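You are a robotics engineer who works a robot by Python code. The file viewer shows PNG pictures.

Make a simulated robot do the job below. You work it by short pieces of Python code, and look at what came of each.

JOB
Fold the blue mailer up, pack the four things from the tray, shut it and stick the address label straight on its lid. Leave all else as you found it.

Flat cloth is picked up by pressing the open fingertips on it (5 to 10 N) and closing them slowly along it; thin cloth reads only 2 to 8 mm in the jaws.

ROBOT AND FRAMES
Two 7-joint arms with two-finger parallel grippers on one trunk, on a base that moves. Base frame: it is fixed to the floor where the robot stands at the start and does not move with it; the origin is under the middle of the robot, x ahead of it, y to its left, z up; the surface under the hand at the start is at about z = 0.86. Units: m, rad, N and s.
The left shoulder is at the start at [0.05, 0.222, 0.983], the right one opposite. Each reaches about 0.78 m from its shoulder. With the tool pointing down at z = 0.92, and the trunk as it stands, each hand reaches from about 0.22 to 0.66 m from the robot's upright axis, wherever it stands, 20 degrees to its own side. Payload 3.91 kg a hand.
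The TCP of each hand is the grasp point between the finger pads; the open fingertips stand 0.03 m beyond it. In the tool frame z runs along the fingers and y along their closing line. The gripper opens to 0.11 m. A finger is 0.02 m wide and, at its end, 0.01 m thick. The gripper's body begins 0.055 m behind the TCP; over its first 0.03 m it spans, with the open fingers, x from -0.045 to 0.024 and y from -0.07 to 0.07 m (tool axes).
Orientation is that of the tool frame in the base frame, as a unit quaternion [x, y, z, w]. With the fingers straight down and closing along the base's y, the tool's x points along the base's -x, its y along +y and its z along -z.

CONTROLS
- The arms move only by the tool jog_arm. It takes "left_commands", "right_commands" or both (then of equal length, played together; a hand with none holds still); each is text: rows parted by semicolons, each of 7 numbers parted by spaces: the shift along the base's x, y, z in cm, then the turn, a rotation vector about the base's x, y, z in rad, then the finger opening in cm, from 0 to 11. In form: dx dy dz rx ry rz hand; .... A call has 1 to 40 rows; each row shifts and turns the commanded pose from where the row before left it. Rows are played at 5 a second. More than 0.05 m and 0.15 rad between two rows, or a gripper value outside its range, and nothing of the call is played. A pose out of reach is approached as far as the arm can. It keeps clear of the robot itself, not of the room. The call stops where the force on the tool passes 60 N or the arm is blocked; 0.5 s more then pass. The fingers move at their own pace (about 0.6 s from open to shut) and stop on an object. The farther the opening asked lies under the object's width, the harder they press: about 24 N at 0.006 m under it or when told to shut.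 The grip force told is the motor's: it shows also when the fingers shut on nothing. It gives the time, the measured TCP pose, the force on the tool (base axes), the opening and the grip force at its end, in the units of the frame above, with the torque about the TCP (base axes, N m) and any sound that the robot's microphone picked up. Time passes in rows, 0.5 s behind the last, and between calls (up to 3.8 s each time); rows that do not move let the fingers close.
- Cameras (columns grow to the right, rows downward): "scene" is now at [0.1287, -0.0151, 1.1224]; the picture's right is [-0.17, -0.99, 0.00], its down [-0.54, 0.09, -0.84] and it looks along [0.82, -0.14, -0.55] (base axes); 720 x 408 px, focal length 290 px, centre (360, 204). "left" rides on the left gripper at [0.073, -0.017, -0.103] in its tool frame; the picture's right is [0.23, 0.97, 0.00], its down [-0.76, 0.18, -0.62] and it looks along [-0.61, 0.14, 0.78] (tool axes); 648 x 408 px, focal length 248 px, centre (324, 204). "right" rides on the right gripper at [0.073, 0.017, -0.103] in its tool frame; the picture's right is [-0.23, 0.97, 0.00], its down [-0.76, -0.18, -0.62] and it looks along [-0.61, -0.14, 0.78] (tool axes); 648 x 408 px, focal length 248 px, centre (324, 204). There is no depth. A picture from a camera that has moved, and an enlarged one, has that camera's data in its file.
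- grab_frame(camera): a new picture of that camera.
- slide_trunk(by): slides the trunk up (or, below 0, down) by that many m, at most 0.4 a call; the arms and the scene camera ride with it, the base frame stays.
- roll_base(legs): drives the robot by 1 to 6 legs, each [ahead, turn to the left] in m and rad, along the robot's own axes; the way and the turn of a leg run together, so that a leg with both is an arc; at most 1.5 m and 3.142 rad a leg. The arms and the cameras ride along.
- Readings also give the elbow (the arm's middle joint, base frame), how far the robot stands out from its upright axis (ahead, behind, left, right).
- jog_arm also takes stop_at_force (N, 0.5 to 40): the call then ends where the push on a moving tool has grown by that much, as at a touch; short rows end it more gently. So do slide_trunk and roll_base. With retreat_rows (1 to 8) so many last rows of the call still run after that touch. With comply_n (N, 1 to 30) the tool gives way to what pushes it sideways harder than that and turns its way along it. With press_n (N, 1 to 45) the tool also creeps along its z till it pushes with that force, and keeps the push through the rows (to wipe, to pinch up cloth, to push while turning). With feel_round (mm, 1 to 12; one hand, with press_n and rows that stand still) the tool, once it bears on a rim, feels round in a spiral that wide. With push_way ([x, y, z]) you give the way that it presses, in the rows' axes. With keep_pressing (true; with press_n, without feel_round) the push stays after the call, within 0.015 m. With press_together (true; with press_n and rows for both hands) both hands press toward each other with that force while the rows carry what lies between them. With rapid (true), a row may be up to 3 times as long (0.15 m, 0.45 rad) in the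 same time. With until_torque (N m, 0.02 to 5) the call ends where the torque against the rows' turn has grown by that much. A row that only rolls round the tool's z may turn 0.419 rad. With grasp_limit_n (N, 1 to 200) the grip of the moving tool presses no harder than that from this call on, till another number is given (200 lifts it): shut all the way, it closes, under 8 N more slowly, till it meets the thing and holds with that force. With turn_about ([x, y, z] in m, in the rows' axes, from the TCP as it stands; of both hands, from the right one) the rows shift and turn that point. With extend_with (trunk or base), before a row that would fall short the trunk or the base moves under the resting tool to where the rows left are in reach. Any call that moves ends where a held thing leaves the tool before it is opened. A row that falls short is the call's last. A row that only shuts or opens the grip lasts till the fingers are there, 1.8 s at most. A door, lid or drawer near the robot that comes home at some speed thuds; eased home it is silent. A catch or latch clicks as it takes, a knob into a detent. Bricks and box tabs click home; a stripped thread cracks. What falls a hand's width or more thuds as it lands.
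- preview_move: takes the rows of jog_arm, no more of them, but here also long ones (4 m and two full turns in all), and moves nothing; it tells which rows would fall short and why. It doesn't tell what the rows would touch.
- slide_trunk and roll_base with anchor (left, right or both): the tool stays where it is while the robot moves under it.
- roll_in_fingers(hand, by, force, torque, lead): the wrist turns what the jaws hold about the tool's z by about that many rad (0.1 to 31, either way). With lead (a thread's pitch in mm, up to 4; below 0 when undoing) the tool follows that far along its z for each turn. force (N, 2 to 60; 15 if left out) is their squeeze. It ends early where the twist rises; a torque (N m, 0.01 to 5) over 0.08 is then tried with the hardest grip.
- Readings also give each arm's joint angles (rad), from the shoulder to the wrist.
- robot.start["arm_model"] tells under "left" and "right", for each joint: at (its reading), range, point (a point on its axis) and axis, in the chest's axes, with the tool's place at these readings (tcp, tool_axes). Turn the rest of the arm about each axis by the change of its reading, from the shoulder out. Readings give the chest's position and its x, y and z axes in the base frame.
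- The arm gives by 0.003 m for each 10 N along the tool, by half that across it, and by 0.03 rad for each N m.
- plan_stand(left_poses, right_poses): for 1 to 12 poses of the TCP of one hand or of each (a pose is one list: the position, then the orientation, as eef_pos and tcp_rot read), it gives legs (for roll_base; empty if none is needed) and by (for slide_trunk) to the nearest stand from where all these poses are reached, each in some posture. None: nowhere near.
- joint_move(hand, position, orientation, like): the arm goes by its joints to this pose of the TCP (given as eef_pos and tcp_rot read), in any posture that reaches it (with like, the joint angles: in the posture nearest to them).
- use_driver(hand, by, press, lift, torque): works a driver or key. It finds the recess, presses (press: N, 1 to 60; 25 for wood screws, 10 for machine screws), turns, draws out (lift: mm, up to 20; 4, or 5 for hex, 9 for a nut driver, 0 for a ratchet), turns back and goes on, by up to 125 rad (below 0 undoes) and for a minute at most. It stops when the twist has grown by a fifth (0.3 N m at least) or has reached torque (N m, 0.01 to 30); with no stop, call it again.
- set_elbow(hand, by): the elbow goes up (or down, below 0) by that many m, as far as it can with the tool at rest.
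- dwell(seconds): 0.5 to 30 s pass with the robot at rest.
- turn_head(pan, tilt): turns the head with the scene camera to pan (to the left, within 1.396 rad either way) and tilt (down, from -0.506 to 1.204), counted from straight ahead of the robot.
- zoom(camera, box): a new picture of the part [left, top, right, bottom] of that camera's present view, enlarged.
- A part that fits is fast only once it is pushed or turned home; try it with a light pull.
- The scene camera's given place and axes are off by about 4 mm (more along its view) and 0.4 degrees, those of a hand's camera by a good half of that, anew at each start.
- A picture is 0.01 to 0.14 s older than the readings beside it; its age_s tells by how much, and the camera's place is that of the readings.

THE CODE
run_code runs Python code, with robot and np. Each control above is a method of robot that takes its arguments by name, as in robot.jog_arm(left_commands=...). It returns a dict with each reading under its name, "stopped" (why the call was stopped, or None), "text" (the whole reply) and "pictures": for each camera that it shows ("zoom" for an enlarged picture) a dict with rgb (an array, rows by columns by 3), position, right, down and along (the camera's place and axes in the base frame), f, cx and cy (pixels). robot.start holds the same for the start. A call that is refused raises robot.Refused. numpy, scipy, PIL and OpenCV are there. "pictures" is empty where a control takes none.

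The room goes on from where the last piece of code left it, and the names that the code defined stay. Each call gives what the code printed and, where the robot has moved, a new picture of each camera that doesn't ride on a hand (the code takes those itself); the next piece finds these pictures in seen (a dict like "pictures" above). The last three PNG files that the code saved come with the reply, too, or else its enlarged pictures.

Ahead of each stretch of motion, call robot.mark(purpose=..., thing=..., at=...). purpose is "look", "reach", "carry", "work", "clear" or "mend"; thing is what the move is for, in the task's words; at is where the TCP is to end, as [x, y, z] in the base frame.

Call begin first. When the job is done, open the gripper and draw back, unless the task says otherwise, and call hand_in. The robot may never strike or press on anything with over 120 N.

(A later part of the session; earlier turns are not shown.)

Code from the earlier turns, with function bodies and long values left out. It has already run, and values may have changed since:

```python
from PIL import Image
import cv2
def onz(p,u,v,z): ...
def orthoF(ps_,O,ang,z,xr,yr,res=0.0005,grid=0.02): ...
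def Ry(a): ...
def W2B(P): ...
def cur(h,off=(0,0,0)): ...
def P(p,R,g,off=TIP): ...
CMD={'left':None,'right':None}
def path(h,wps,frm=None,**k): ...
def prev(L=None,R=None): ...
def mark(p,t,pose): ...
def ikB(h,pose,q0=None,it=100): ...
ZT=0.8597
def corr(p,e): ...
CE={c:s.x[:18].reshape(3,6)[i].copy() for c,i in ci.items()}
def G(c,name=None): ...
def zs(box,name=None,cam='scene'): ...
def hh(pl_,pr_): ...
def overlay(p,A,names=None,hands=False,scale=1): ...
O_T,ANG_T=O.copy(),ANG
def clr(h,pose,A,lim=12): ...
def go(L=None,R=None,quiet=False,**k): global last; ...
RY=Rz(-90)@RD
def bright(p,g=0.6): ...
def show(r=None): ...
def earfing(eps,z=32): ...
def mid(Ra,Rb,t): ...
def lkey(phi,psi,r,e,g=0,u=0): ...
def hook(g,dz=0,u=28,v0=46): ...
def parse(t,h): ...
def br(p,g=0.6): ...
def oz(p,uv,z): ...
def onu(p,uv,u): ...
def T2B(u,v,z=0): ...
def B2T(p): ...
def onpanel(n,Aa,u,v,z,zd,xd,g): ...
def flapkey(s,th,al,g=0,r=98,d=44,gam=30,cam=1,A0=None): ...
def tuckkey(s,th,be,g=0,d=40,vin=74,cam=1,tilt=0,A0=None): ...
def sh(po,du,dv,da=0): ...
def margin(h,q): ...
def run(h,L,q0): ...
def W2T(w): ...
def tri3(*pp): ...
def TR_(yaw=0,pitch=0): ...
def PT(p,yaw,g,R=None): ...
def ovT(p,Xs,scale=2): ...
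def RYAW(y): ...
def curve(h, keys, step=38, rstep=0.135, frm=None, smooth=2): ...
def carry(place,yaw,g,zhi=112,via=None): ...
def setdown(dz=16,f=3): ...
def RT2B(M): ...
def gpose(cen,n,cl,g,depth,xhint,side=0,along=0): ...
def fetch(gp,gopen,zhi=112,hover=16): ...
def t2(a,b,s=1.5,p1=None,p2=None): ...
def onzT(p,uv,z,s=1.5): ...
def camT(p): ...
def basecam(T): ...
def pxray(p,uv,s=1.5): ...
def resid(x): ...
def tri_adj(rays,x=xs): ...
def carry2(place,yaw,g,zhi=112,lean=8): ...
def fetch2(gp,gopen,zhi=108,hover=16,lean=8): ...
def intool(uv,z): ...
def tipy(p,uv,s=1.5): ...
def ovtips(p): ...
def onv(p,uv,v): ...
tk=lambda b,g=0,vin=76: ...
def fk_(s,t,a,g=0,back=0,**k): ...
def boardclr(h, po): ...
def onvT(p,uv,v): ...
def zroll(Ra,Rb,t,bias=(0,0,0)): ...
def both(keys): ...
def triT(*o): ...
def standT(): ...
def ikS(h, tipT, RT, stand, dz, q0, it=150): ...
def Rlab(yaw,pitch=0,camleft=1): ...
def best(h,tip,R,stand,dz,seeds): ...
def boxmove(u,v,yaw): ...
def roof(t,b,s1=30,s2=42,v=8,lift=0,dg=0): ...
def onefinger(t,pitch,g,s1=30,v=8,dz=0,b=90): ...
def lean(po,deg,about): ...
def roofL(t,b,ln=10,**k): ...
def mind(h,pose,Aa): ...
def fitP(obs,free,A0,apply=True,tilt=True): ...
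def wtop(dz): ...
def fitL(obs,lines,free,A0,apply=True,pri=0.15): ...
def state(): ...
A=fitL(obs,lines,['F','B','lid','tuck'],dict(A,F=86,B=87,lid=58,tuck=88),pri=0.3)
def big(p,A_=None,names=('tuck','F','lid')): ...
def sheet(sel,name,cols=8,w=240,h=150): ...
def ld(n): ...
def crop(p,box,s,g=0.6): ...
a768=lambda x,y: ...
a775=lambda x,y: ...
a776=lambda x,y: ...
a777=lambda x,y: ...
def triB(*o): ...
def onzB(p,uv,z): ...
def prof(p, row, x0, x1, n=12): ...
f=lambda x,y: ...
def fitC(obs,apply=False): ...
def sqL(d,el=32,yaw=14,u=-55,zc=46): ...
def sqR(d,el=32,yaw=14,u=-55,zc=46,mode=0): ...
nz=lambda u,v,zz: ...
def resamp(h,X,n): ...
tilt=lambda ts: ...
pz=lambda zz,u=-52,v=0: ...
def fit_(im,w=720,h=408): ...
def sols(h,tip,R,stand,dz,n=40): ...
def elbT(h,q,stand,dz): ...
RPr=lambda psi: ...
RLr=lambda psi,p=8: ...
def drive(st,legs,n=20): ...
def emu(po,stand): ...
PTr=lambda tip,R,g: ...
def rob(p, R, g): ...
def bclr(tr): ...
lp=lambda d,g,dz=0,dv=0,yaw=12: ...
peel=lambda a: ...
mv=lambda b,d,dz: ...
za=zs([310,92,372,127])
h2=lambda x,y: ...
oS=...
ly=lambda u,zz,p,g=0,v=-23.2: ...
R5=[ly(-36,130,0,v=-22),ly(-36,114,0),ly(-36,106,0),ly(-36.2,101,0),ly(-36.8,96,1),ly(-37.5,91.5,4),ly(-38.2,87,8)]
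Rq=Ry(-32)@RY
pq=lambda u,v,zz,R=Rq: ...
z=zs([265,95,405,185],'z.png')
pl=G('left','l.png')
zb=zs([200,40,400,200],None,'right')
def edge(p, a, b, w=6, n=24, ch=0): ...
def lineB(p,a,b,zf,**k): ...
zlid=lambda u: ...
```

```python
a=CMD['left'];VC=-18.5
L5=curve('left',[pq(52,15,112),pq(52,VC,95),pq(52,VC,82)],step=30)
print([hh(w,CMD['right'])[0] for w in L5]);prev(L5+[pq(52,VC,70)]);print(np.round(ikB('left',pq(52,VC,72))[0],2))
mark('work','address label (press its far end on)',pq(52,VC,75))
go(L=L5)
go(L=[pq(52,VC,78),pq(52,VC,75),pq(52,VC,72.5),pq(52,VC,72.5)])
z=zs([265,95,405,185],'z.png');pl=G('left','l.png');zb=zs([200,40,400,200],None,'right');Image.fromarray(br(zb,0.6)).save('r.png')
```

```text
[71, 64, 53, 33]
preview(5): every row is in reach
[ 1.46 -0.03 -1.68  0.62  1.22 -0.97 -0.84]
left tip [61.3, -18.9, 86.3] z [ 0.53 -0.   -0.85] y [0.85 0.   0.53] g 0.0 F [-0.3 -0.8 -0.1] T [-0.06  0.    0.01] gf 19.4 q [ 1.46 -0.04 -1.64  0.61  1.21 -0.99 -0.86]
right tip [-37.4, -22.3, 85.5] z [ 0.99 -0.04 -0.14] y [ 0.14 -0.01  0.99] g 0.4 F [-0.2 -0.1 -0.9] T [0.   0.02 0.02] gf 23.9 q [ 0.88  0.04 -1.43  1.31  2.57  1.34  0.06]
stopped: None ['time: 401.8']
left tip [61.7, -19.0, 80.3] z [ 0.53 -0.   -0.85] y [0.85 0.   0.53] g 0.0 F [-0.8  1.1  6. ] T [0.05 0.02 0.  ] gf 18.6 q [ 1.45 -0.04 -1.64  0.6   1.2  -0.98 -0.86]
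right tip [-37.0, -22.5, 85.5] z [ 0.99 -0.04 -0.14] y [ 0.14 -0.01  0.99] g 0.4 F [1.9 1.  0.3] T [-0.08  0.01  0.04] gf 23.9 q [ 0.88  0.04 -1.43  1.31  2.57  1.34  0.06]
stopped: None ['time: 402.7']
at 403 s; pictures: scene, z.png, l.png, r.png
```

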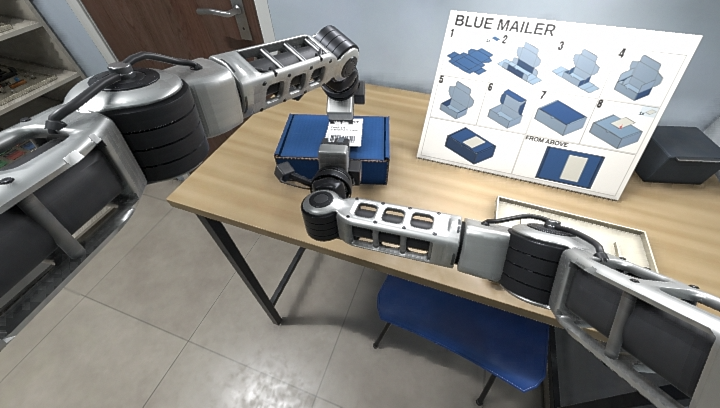

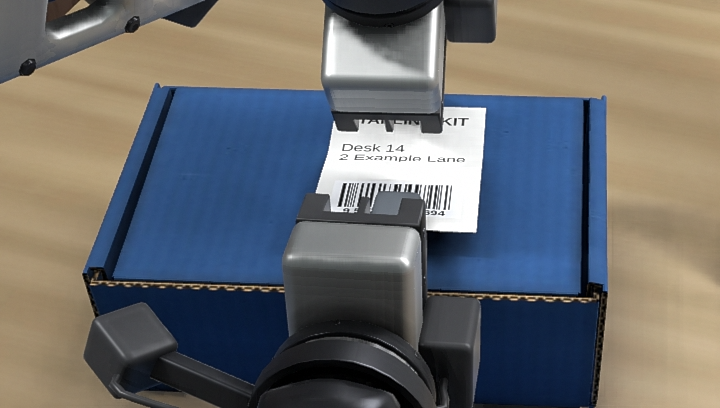

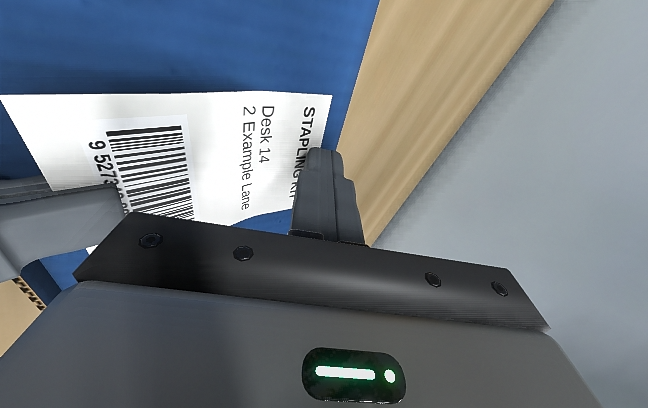

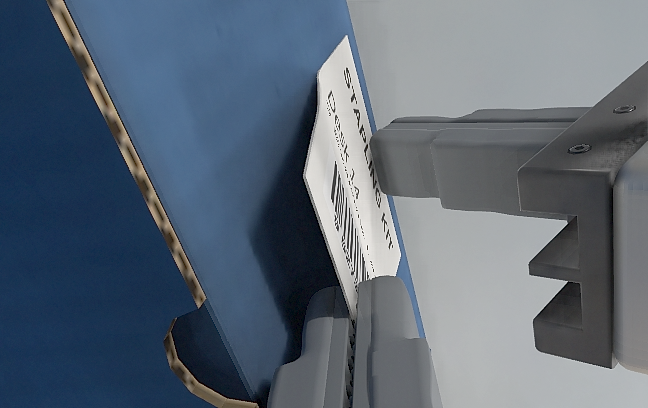

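```python
R6=[ly(-38.2,89,9,g=4),ly(-38.2,91,10,g=8),ly(-38.4,91,10,g=8),ly(-48,91.5,11,g=8),ly(-62,92,12,g=8),ly(-80,93,13,g=8),ly(-96,93,14,g=8)]
for w in R6:print(clr('right',w,A,4))
mark('clear','address label',R6[-1])
go(R=R6)
z=zs([265,95,405,185],'z.png');pl=G('left','l.png');zb=zs([200,40,400,200],None,'right');Image.fromarray(br(zb,0.6)).save('r.png')
```

```text
['f-/F 2']
['f-/F 3']
['f-/F 3']
[]
[]
[]
[]
left tip [61.8, -19.0, 80.3] z [ 0.53 -0.   -0.85] y [0.85 0.   0.53] g 0.0 F [-0.1  0.8  5.5] T [-0.01 -0.02  0.02] gf 18.4 q [ 1.45 -0.04 -1.64  0.6   1.2  -0.98 -0.86]
right tip [-95.7, -23.8, 90.9] z [ 0.97 -0.04 -0.25] y [ 0.25 -0.01  0.97] g 8.2 F [-0.8  0.4  0. ] T [ 0.03  0.05 -0.02] gf 0.0 q [ 0.68  0.05 -1.25  1.57  2.52  1.45 -0.2 ]
stopped: None ['time: 404.6']
at 405 s; pictures: scene, z.png, l.png, r.png
```

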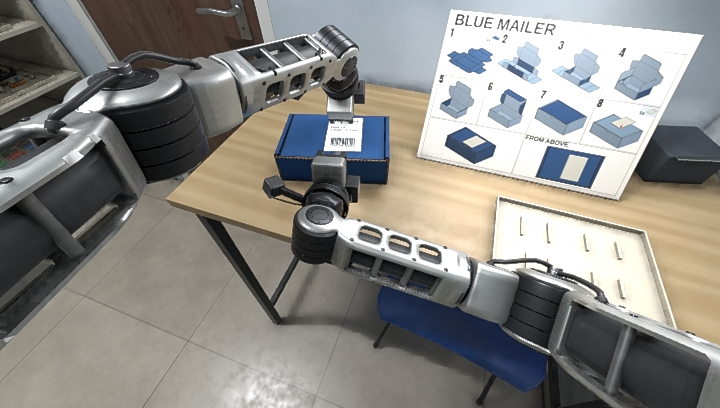

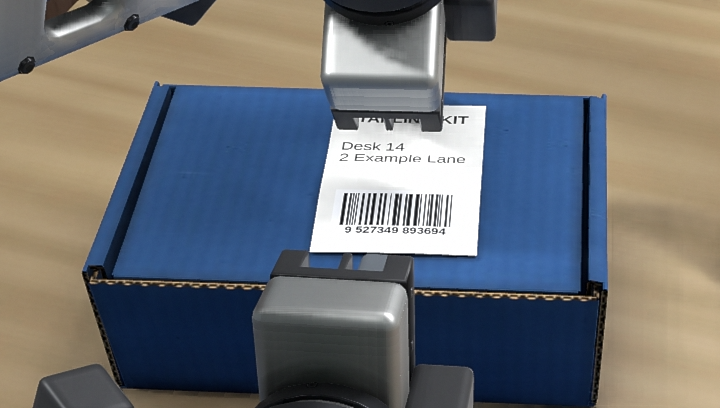

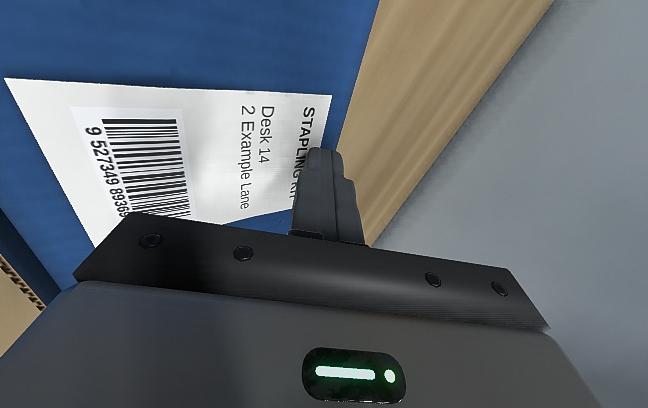

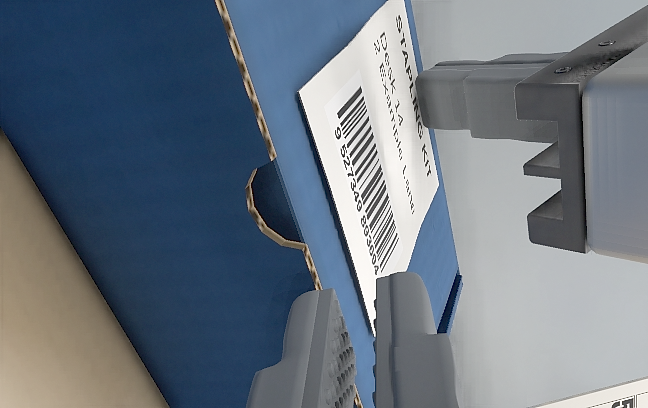

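```python
st=lambda u,zz,p,g=0:P([u,-20,zz],Rlab(-2,p),g,off=(0,10,30))
R7=path('right',[(st(-96,68,19),dict(n=1)),(st(-88,50,22),dict(n=1)),(st(-80,46,22),dict(n=1)),(st(-78,46,22),dict(n=1))])
print([clr('right',w,A,10) for w in R7]);
zl_=lambda u:75.4-(52-u)*0.042
def wp(u,v,dz):
    t=np.interp(u,[-50,56],[12,32]);return pq(u,v,zl_(u)+dz,Ry(-t)@RY)
L6=[wp(u,VC,-3) for u in(46,34,20,6,-8,-22,-34,-43,-47)]+[wp(-47,VC,-3)]
print([hh(w,R7[-1])[0] for w in L6],[round(ikB('left',w)[0][3],2) for w in L6])
if prev(R=R7) and prev(L=L6):
    mark('reach','blue mailer (back its front wall)',R7[-1])
    go(R=R7)
    mark('work','address label (wipe it down)',L6[-1])
    go(L=L6)
z=zs([265,95,405,185],'z.png');pl=G('left','l.png');pr=G('right','r.png')
```

```text
[[], ['f+/F 9'], ['f+/F 2', 'f-/F 6', 'f+/tuck 9'], ['f+/F 0', 'f-/F 4', 'f+/tuck 7']]
[86, 82, 75, 67, 59, 49, 41, 35, 33, 33] [np.float64(0.62), np.float64(0.68), np.float64(0.74), np.float64(0.79), np.float64(0.83), np.float64(0.88), np.float64(0.91), np.float64(0.93), np.float64(0.94), np.float64(0.94)]
preview(4): every row is in reach
preview(10): every row is in reach
left tip [61.8, -19.0, 80.3] z [ 0.53 -0.   -0.85] y [0.85 0.   0.53] g 0.0 F [0.1 0.3 5. ] T [0.02 0.01 0.03] gf 18.9 q [ 1.45 -0.04 -1.64  0.6   1.2  -0.98 -0.86]
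right tip [-82.4, -18.8, 35.2] z [ 0.93 -0.04 -0.38] y [ 0.38 -0.02  0.93] g 0.0 F [-2.6 -0.2  0.9] T [-0.02 -0.01  0.  ] gf 17.5 q [ 0.58 -0.02 -1.12  1.41  2.53  1.3  -0.25]
stopped: None ['time: 405.7']
left off by [ 2.2 -0.1  1.2]
left tip [-32.7, -18.9, 74.8] z [ 0.23 -0.   -0.97] y [0.97 0.01 0.23] g 0.0 F [ 8.2 -0.4  9. ] T [ 0.01 -0.2   0.  ] gf 19.0 q [ 1.49  0.11 -1.62  0.93  1.38 -1.31 -0.78]
right tip [-82.0, -18.7, 34.8] z [ 0.93 -0.04 -0.38] y [ 0.38 -0.02  0.93] g 0.0 F [-3.3  0.1 -0.1] T [-0.   -0.02  0.03] gf 17.3 q [ 0.59 -0.02 -1.12  1.42  2.53  1.3  -0.25]
stopped: None ['time: 407.9']
at 408 s; pictures: scene, z.png, l.png, r.png
```

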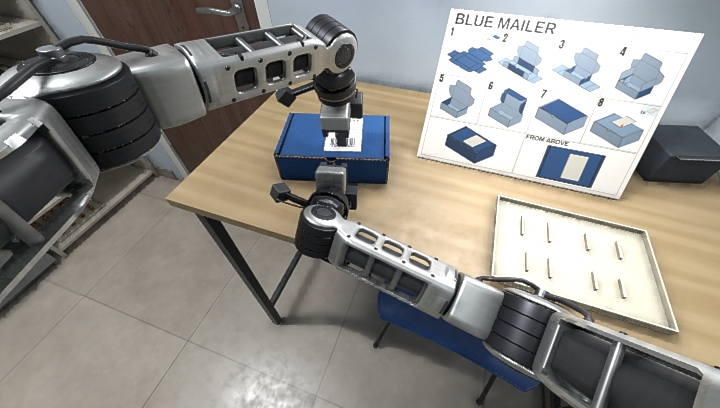

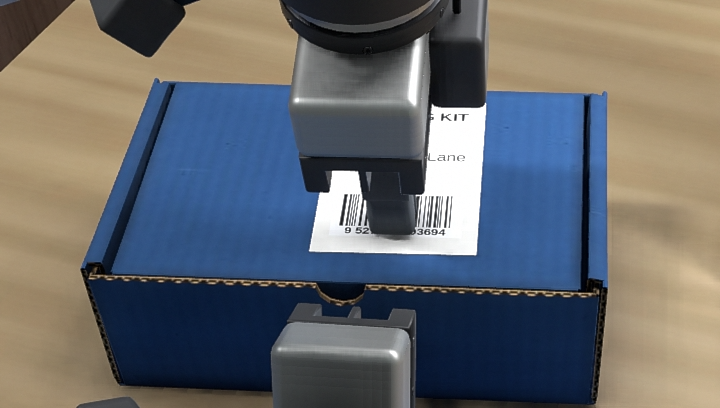

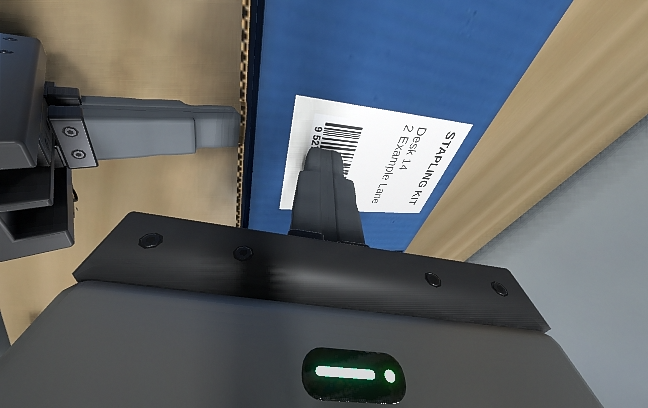

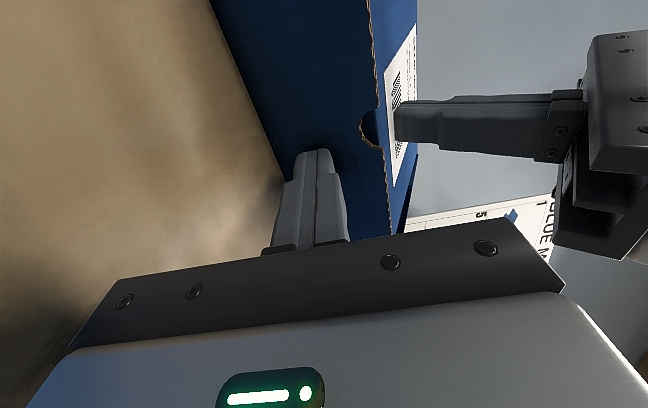

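```python
CMD['left']=L6[-1]
def lane(v,frm):
    up=curve('left',[wp(-45,frm,12),wp(45,v,16),wp(58,v,8)],step=32,frm=wp(-47,frm,-2))
    return up+[wp(58,v,1),wp(58,v,-2.6)]+[wp(u,v,-2.3) for u in(53,40,25,10,-5,-20,-34,-44,-49)]+[wp(-49,v,-2.3)]
La=[wp(-44,VC,3)]+lane(VC+26,VC);Lb=[wp(-46,VC+26,3)]+lane(VC-26,VC+26)
print(len(La),len(Lb),min(hh(w,CMD['right'])[0] for w in La+Lb))
if prev(L=La+Lb):
    mark('work','address label (wipe its left side down)',La[-1])
    go(L=La);CMD['left']=La[-1]
    z=zs([265,95,405,185],'z.png');pl=G('left','l.png')
```

```text
17 17 33
preview(34): every row is in reach
left off by [ 2.3 -0.7  1. ]
left tip [-35.4, 6.6, 73.9] z [ 0.22 -0.   -0.98] y [0.98 0.   0.22] g 0.0 F [ 5.2 -0.3  5.5] T [ 0.03 -0.16 -0.01] gf 19.0 q [ 1.49  0.18 -1.62  0.99  1.38 -1.31 -0.8 ]
right tip [-81.4, -20.5, 34.6] z [ 0.93 -0.04 -0.38] y [ 0.38 -0.02  0.93] g 0.0 F [-2.8 -0.7  0.1] T [ 0.02 -0.01  0.01] gf 17.3 q [ 0.59 -0.02 -1.12  1.42  2.53  1.3  -0.25]
stopped: None ['time: 411.7']
at 412 s; pictures: scene, z.png, l.png
```

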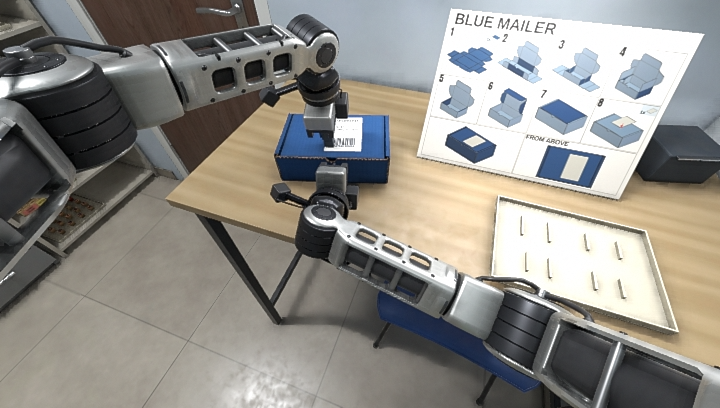

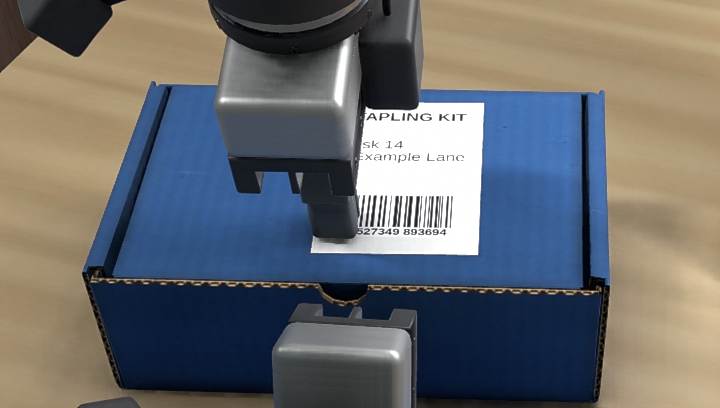

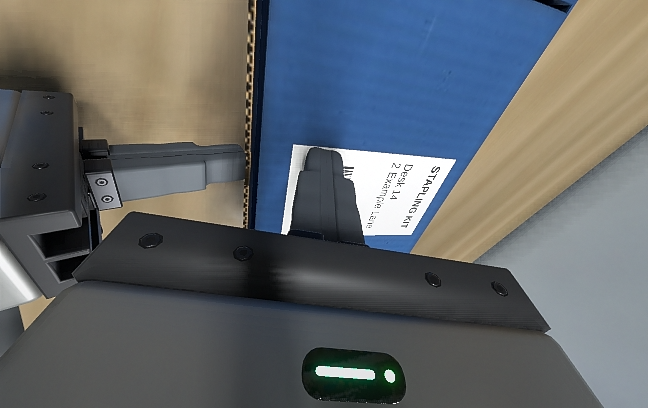

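```python
mark('work','address label (wipe its right side down)',Lb[-1])
go(L=Lb);CMD['left']=Lb[-1]
z=zs([265,95,405,185],'z.png');pl=G('left','l.png');zb=zs([330,0,480,230],None,'right');Image.fromarray(br(zb,0.7)).save('r.png')
```

```text
left tip [-35.7, -44.0, 74.8] z [ 0.23 -0.   -0.97] y [ 0.97 -0.    0.23] g 0.0 F [ 5.6 -0.8  6.6] T [ 0.03 -0.11  0.02] gf 18.4 q [ 1.48  0.04 -1.61  0.87  1.37 -1.32 -0.77]
right tip [-81.5, -20.0, 34.7] z [ 0.93 -0.04 -0.38] y [ 0.38 -0.02  0.93] g 0.0 F [-3.1  0.2  1.2] T [ 0.01 -0.    0.  ] gf 17.5 q [ 0.58 -0.02 -1.13  1.41  2.53  1.3  -0.25]
stopped: None ['time: 415.4']
at 415 s; pictures: scene, z.png, l.png, r.png
```

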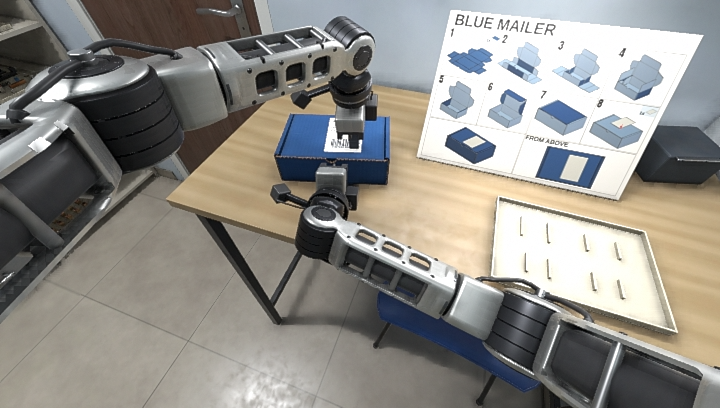

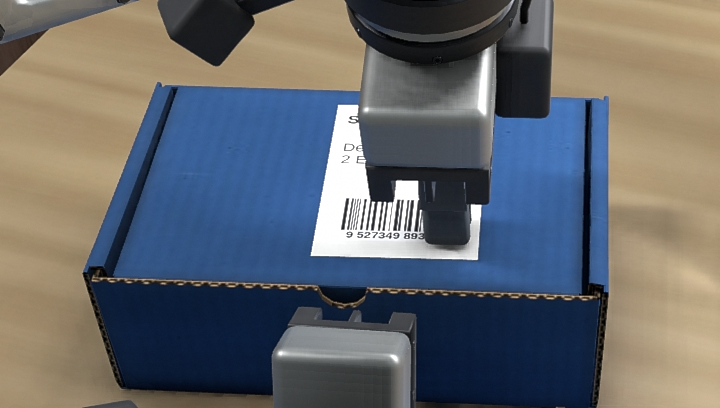

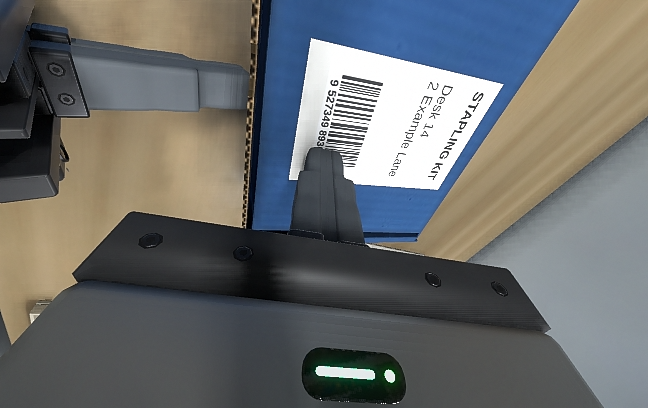

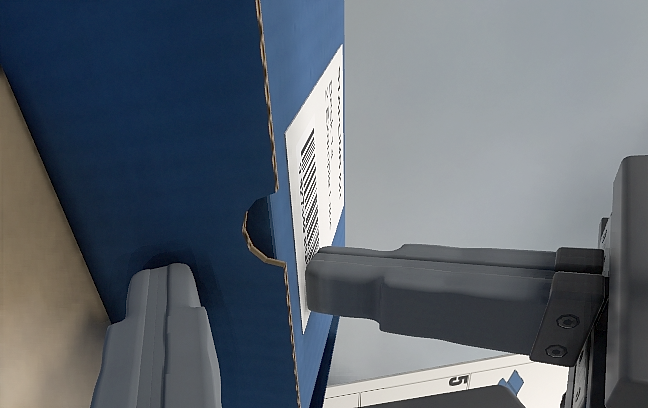

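```python
Rl_=Ry(-20)@RY
endL=P([-50,150,190],Rl_,70);endR=P([-150,-130,130],Rlab(-2,15),70)
L8=curve('left',[wp(-45,VC-26,30),P([-40,30,160],Rl_,40),endL],step=36)
R8=curve('right',[st(-118,60,21),P([-135,-60,105],Rlab(-2,17),40),endR],step=26)
n=max(len(L8),len(R8));L8=resamp('left',L8,n);R8=resamp('right',R8,n)
gs=np.r_[0,0,np.linspace(12,70,n-2)]
L8=[(w[0],w[1],float(g_)) for w,g_ in zip(L8,gs)];R8=[(w[0],w[1],float(g_)) for w,g_ in zip(R8,gs)]
print([round(mind('left',w,A)) for w in L8],[round(mind('right',w,A)) for w in R8],[hh(l,r)[0] for l,r in zip(L8,R8)])
if prev(L8,R8) and min(hh(l,r)[0] for l,r in zip(L8,R8))>25:
    mark('clear','blue mailer',endL)
    go(L8,R8)
z=zs([265,105,405,195],'z.png');pl=G('left','l.png');pr=G('right','r.png')
```

```text
[30, 54, 71, 81, 88, 93, 99] [23, 38, 49, 59, 67, 75, 82] [68, 83, 86, 106, 138, 168, 211]
preview(7): every row is in reach
left tip [-50.0, 148.8, 190.2] z [ 0.34 -0.01 -0.94] y [ 0.94 -0.    0.34] g 70.3 F [ 0.9  0.1 -0.1] T [ 0.03 -0.01 -0.03] gf 0.0 q [ 1.67  0.64 -1.55  1.37  1.42 -1.39 -0.9 ]
right tip [-148.8, -129.2, 128.5] z [ 0.96 -0.04 -0.27] y [ 0.27 -0.01  0.96] g 70.1 F [ 0.2 -0.1 -0.8] T [-0.02 -0.02 -0.01] gf 0.2 q [ 0.46  0.34 -1.08  2.12  2.51  1.52 -0.43]
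stopped: None ['time: 417.2']
at 417 s; pictures: scene, z.png, l.png, r.png
```

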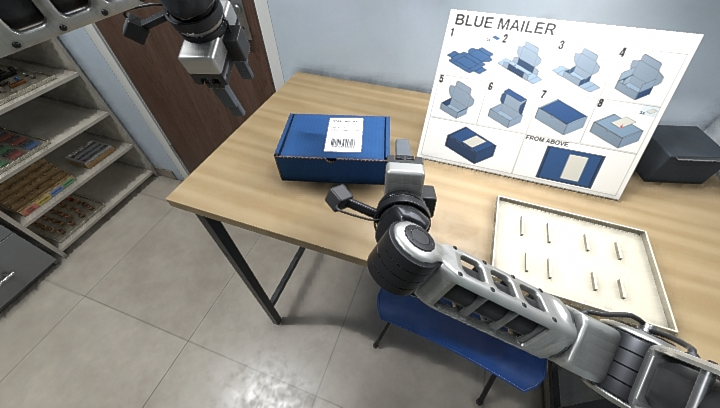

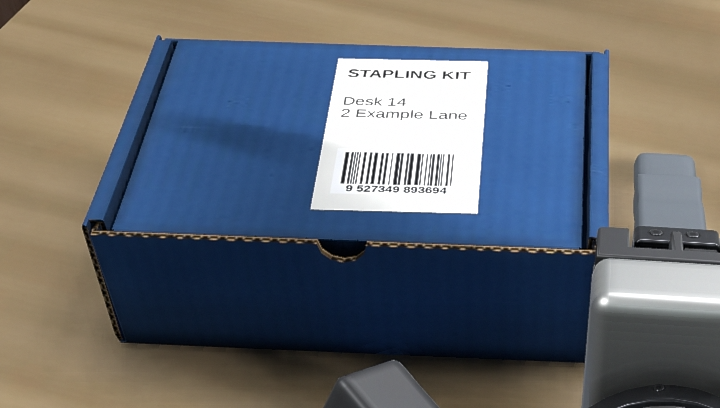

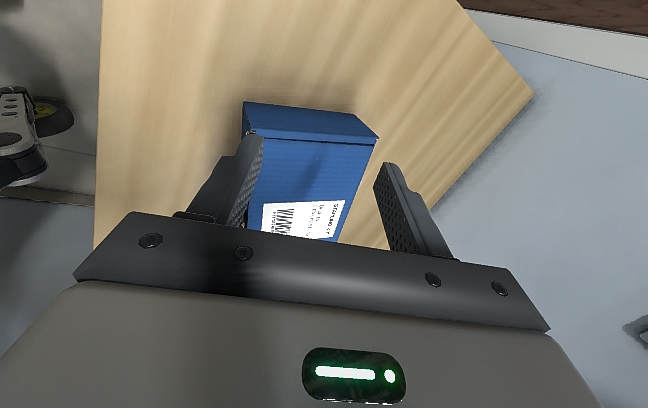

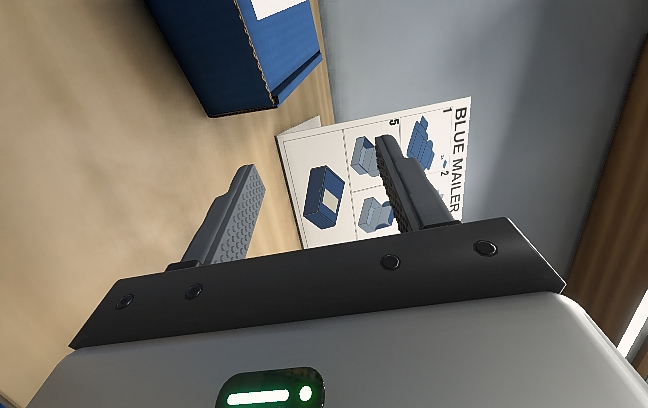

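```python
print('far edge',lineB(z,(338,58),(488,61),zlid),'near edge',lineB(z,(311,210),(478,214),zlid))
print('left edge',lineB(z,(338,58),(311,210),zlid),'right edge',lineB(z,(488,61),(478,214),zlid))
print('lid back edge',lineB(z,(182,40),(580,51),lambda u:75.5),'right wall',lineB(z,(608,56),(609,215),lambda u:76),'left wall',lineB(z,(157,41),(86,220),lambda u:76))
ps=G('scene');p0=corr(robot.start['pictures']['scene'],CE['scene'])
o0=orthoF([p0],O_T,ANG_T,ZT,(-0.2,0.5),(-0.9,0.3),res=0.0015,grid=0.1);o1=orthoF([ps],O_T,ANG_T,ZT,(-0.2,0.5),(-0.9,0.3),res=0.0015,grid=0.1)
Image.fromarray(np.vstack([o0,o1])).save('a.png')
Image.fromarray(np.vstack([p0['rgb'],ps['rgb']]).astype(np.uint8)).save('b.png')
```

```text
far edge (array([ 61. , -19.6,  75.5]), np.float64(0.75), np.float64(0.11)) near edge (array([-52.9, -20.9,  71.4]), np.float64(0.67), np.float64(0.11))
left edge (array([ 1.2, 17.9, 73.4]), np.float64(0.53), np.float64(0.04)) right edge (array([  2.2, -58.3,  73.4]), np.float64(0.42), np.float64(0.06))
lid back edge (array([73.2, -1.9, 75.5]), np.float64(-0.38), np.float64(0.14)) right wall (array([   3.5, -118. ,   76. ]), np.float64(-0.57), np.float64(0.02)) left wall (array([ -3.7, 115. ,  76. ]), np.float64(-0.6), np.float64(0.07))
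at 417 s; pictures: a.png, b.png
```

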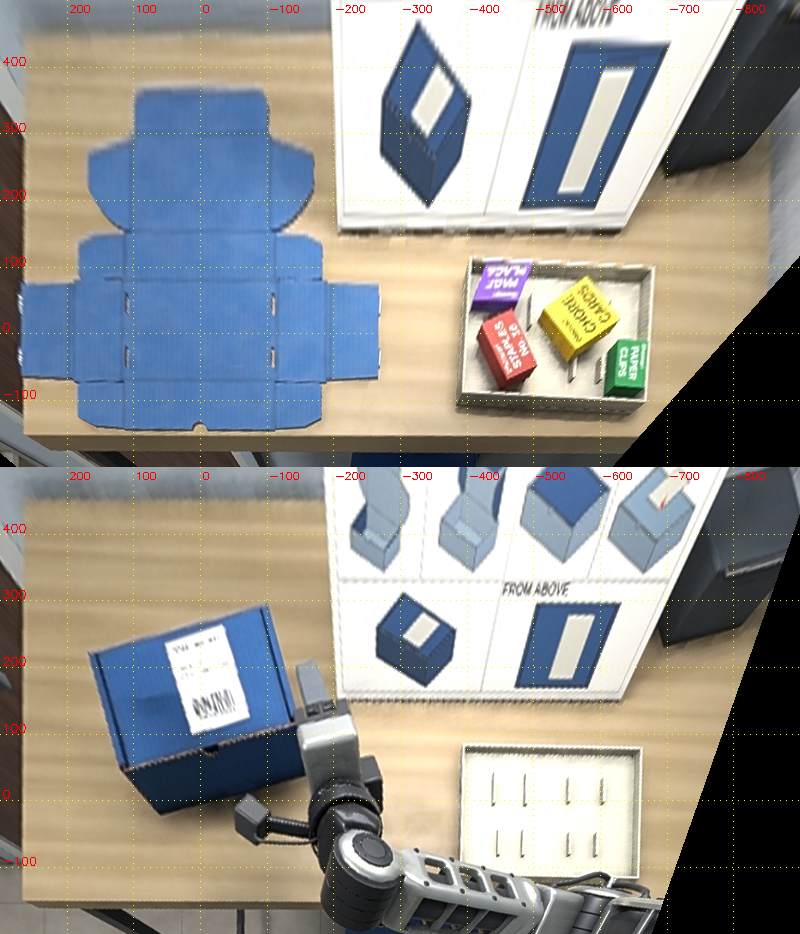

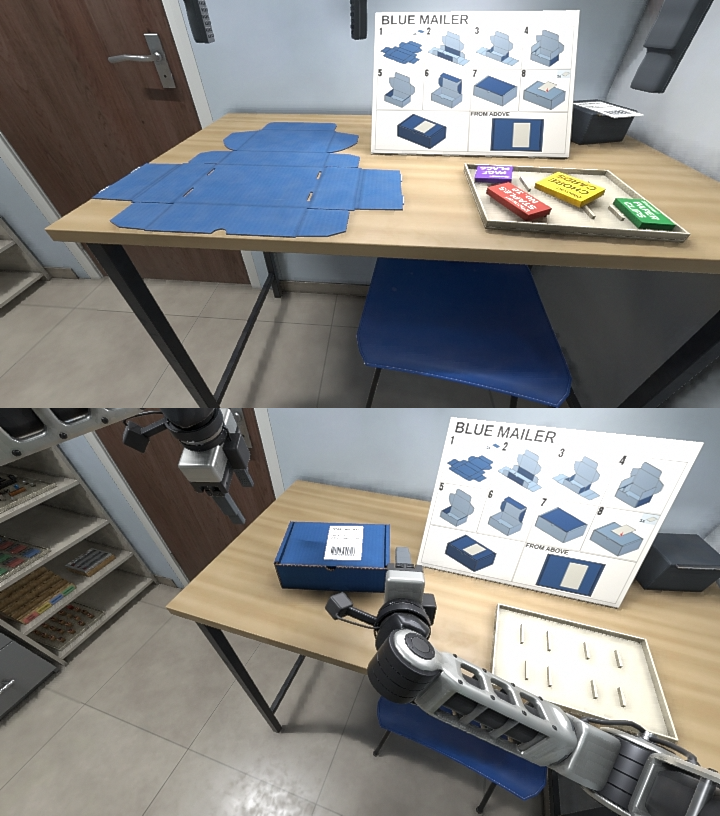

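Request:
hand_in()

```text
Handed in.
```

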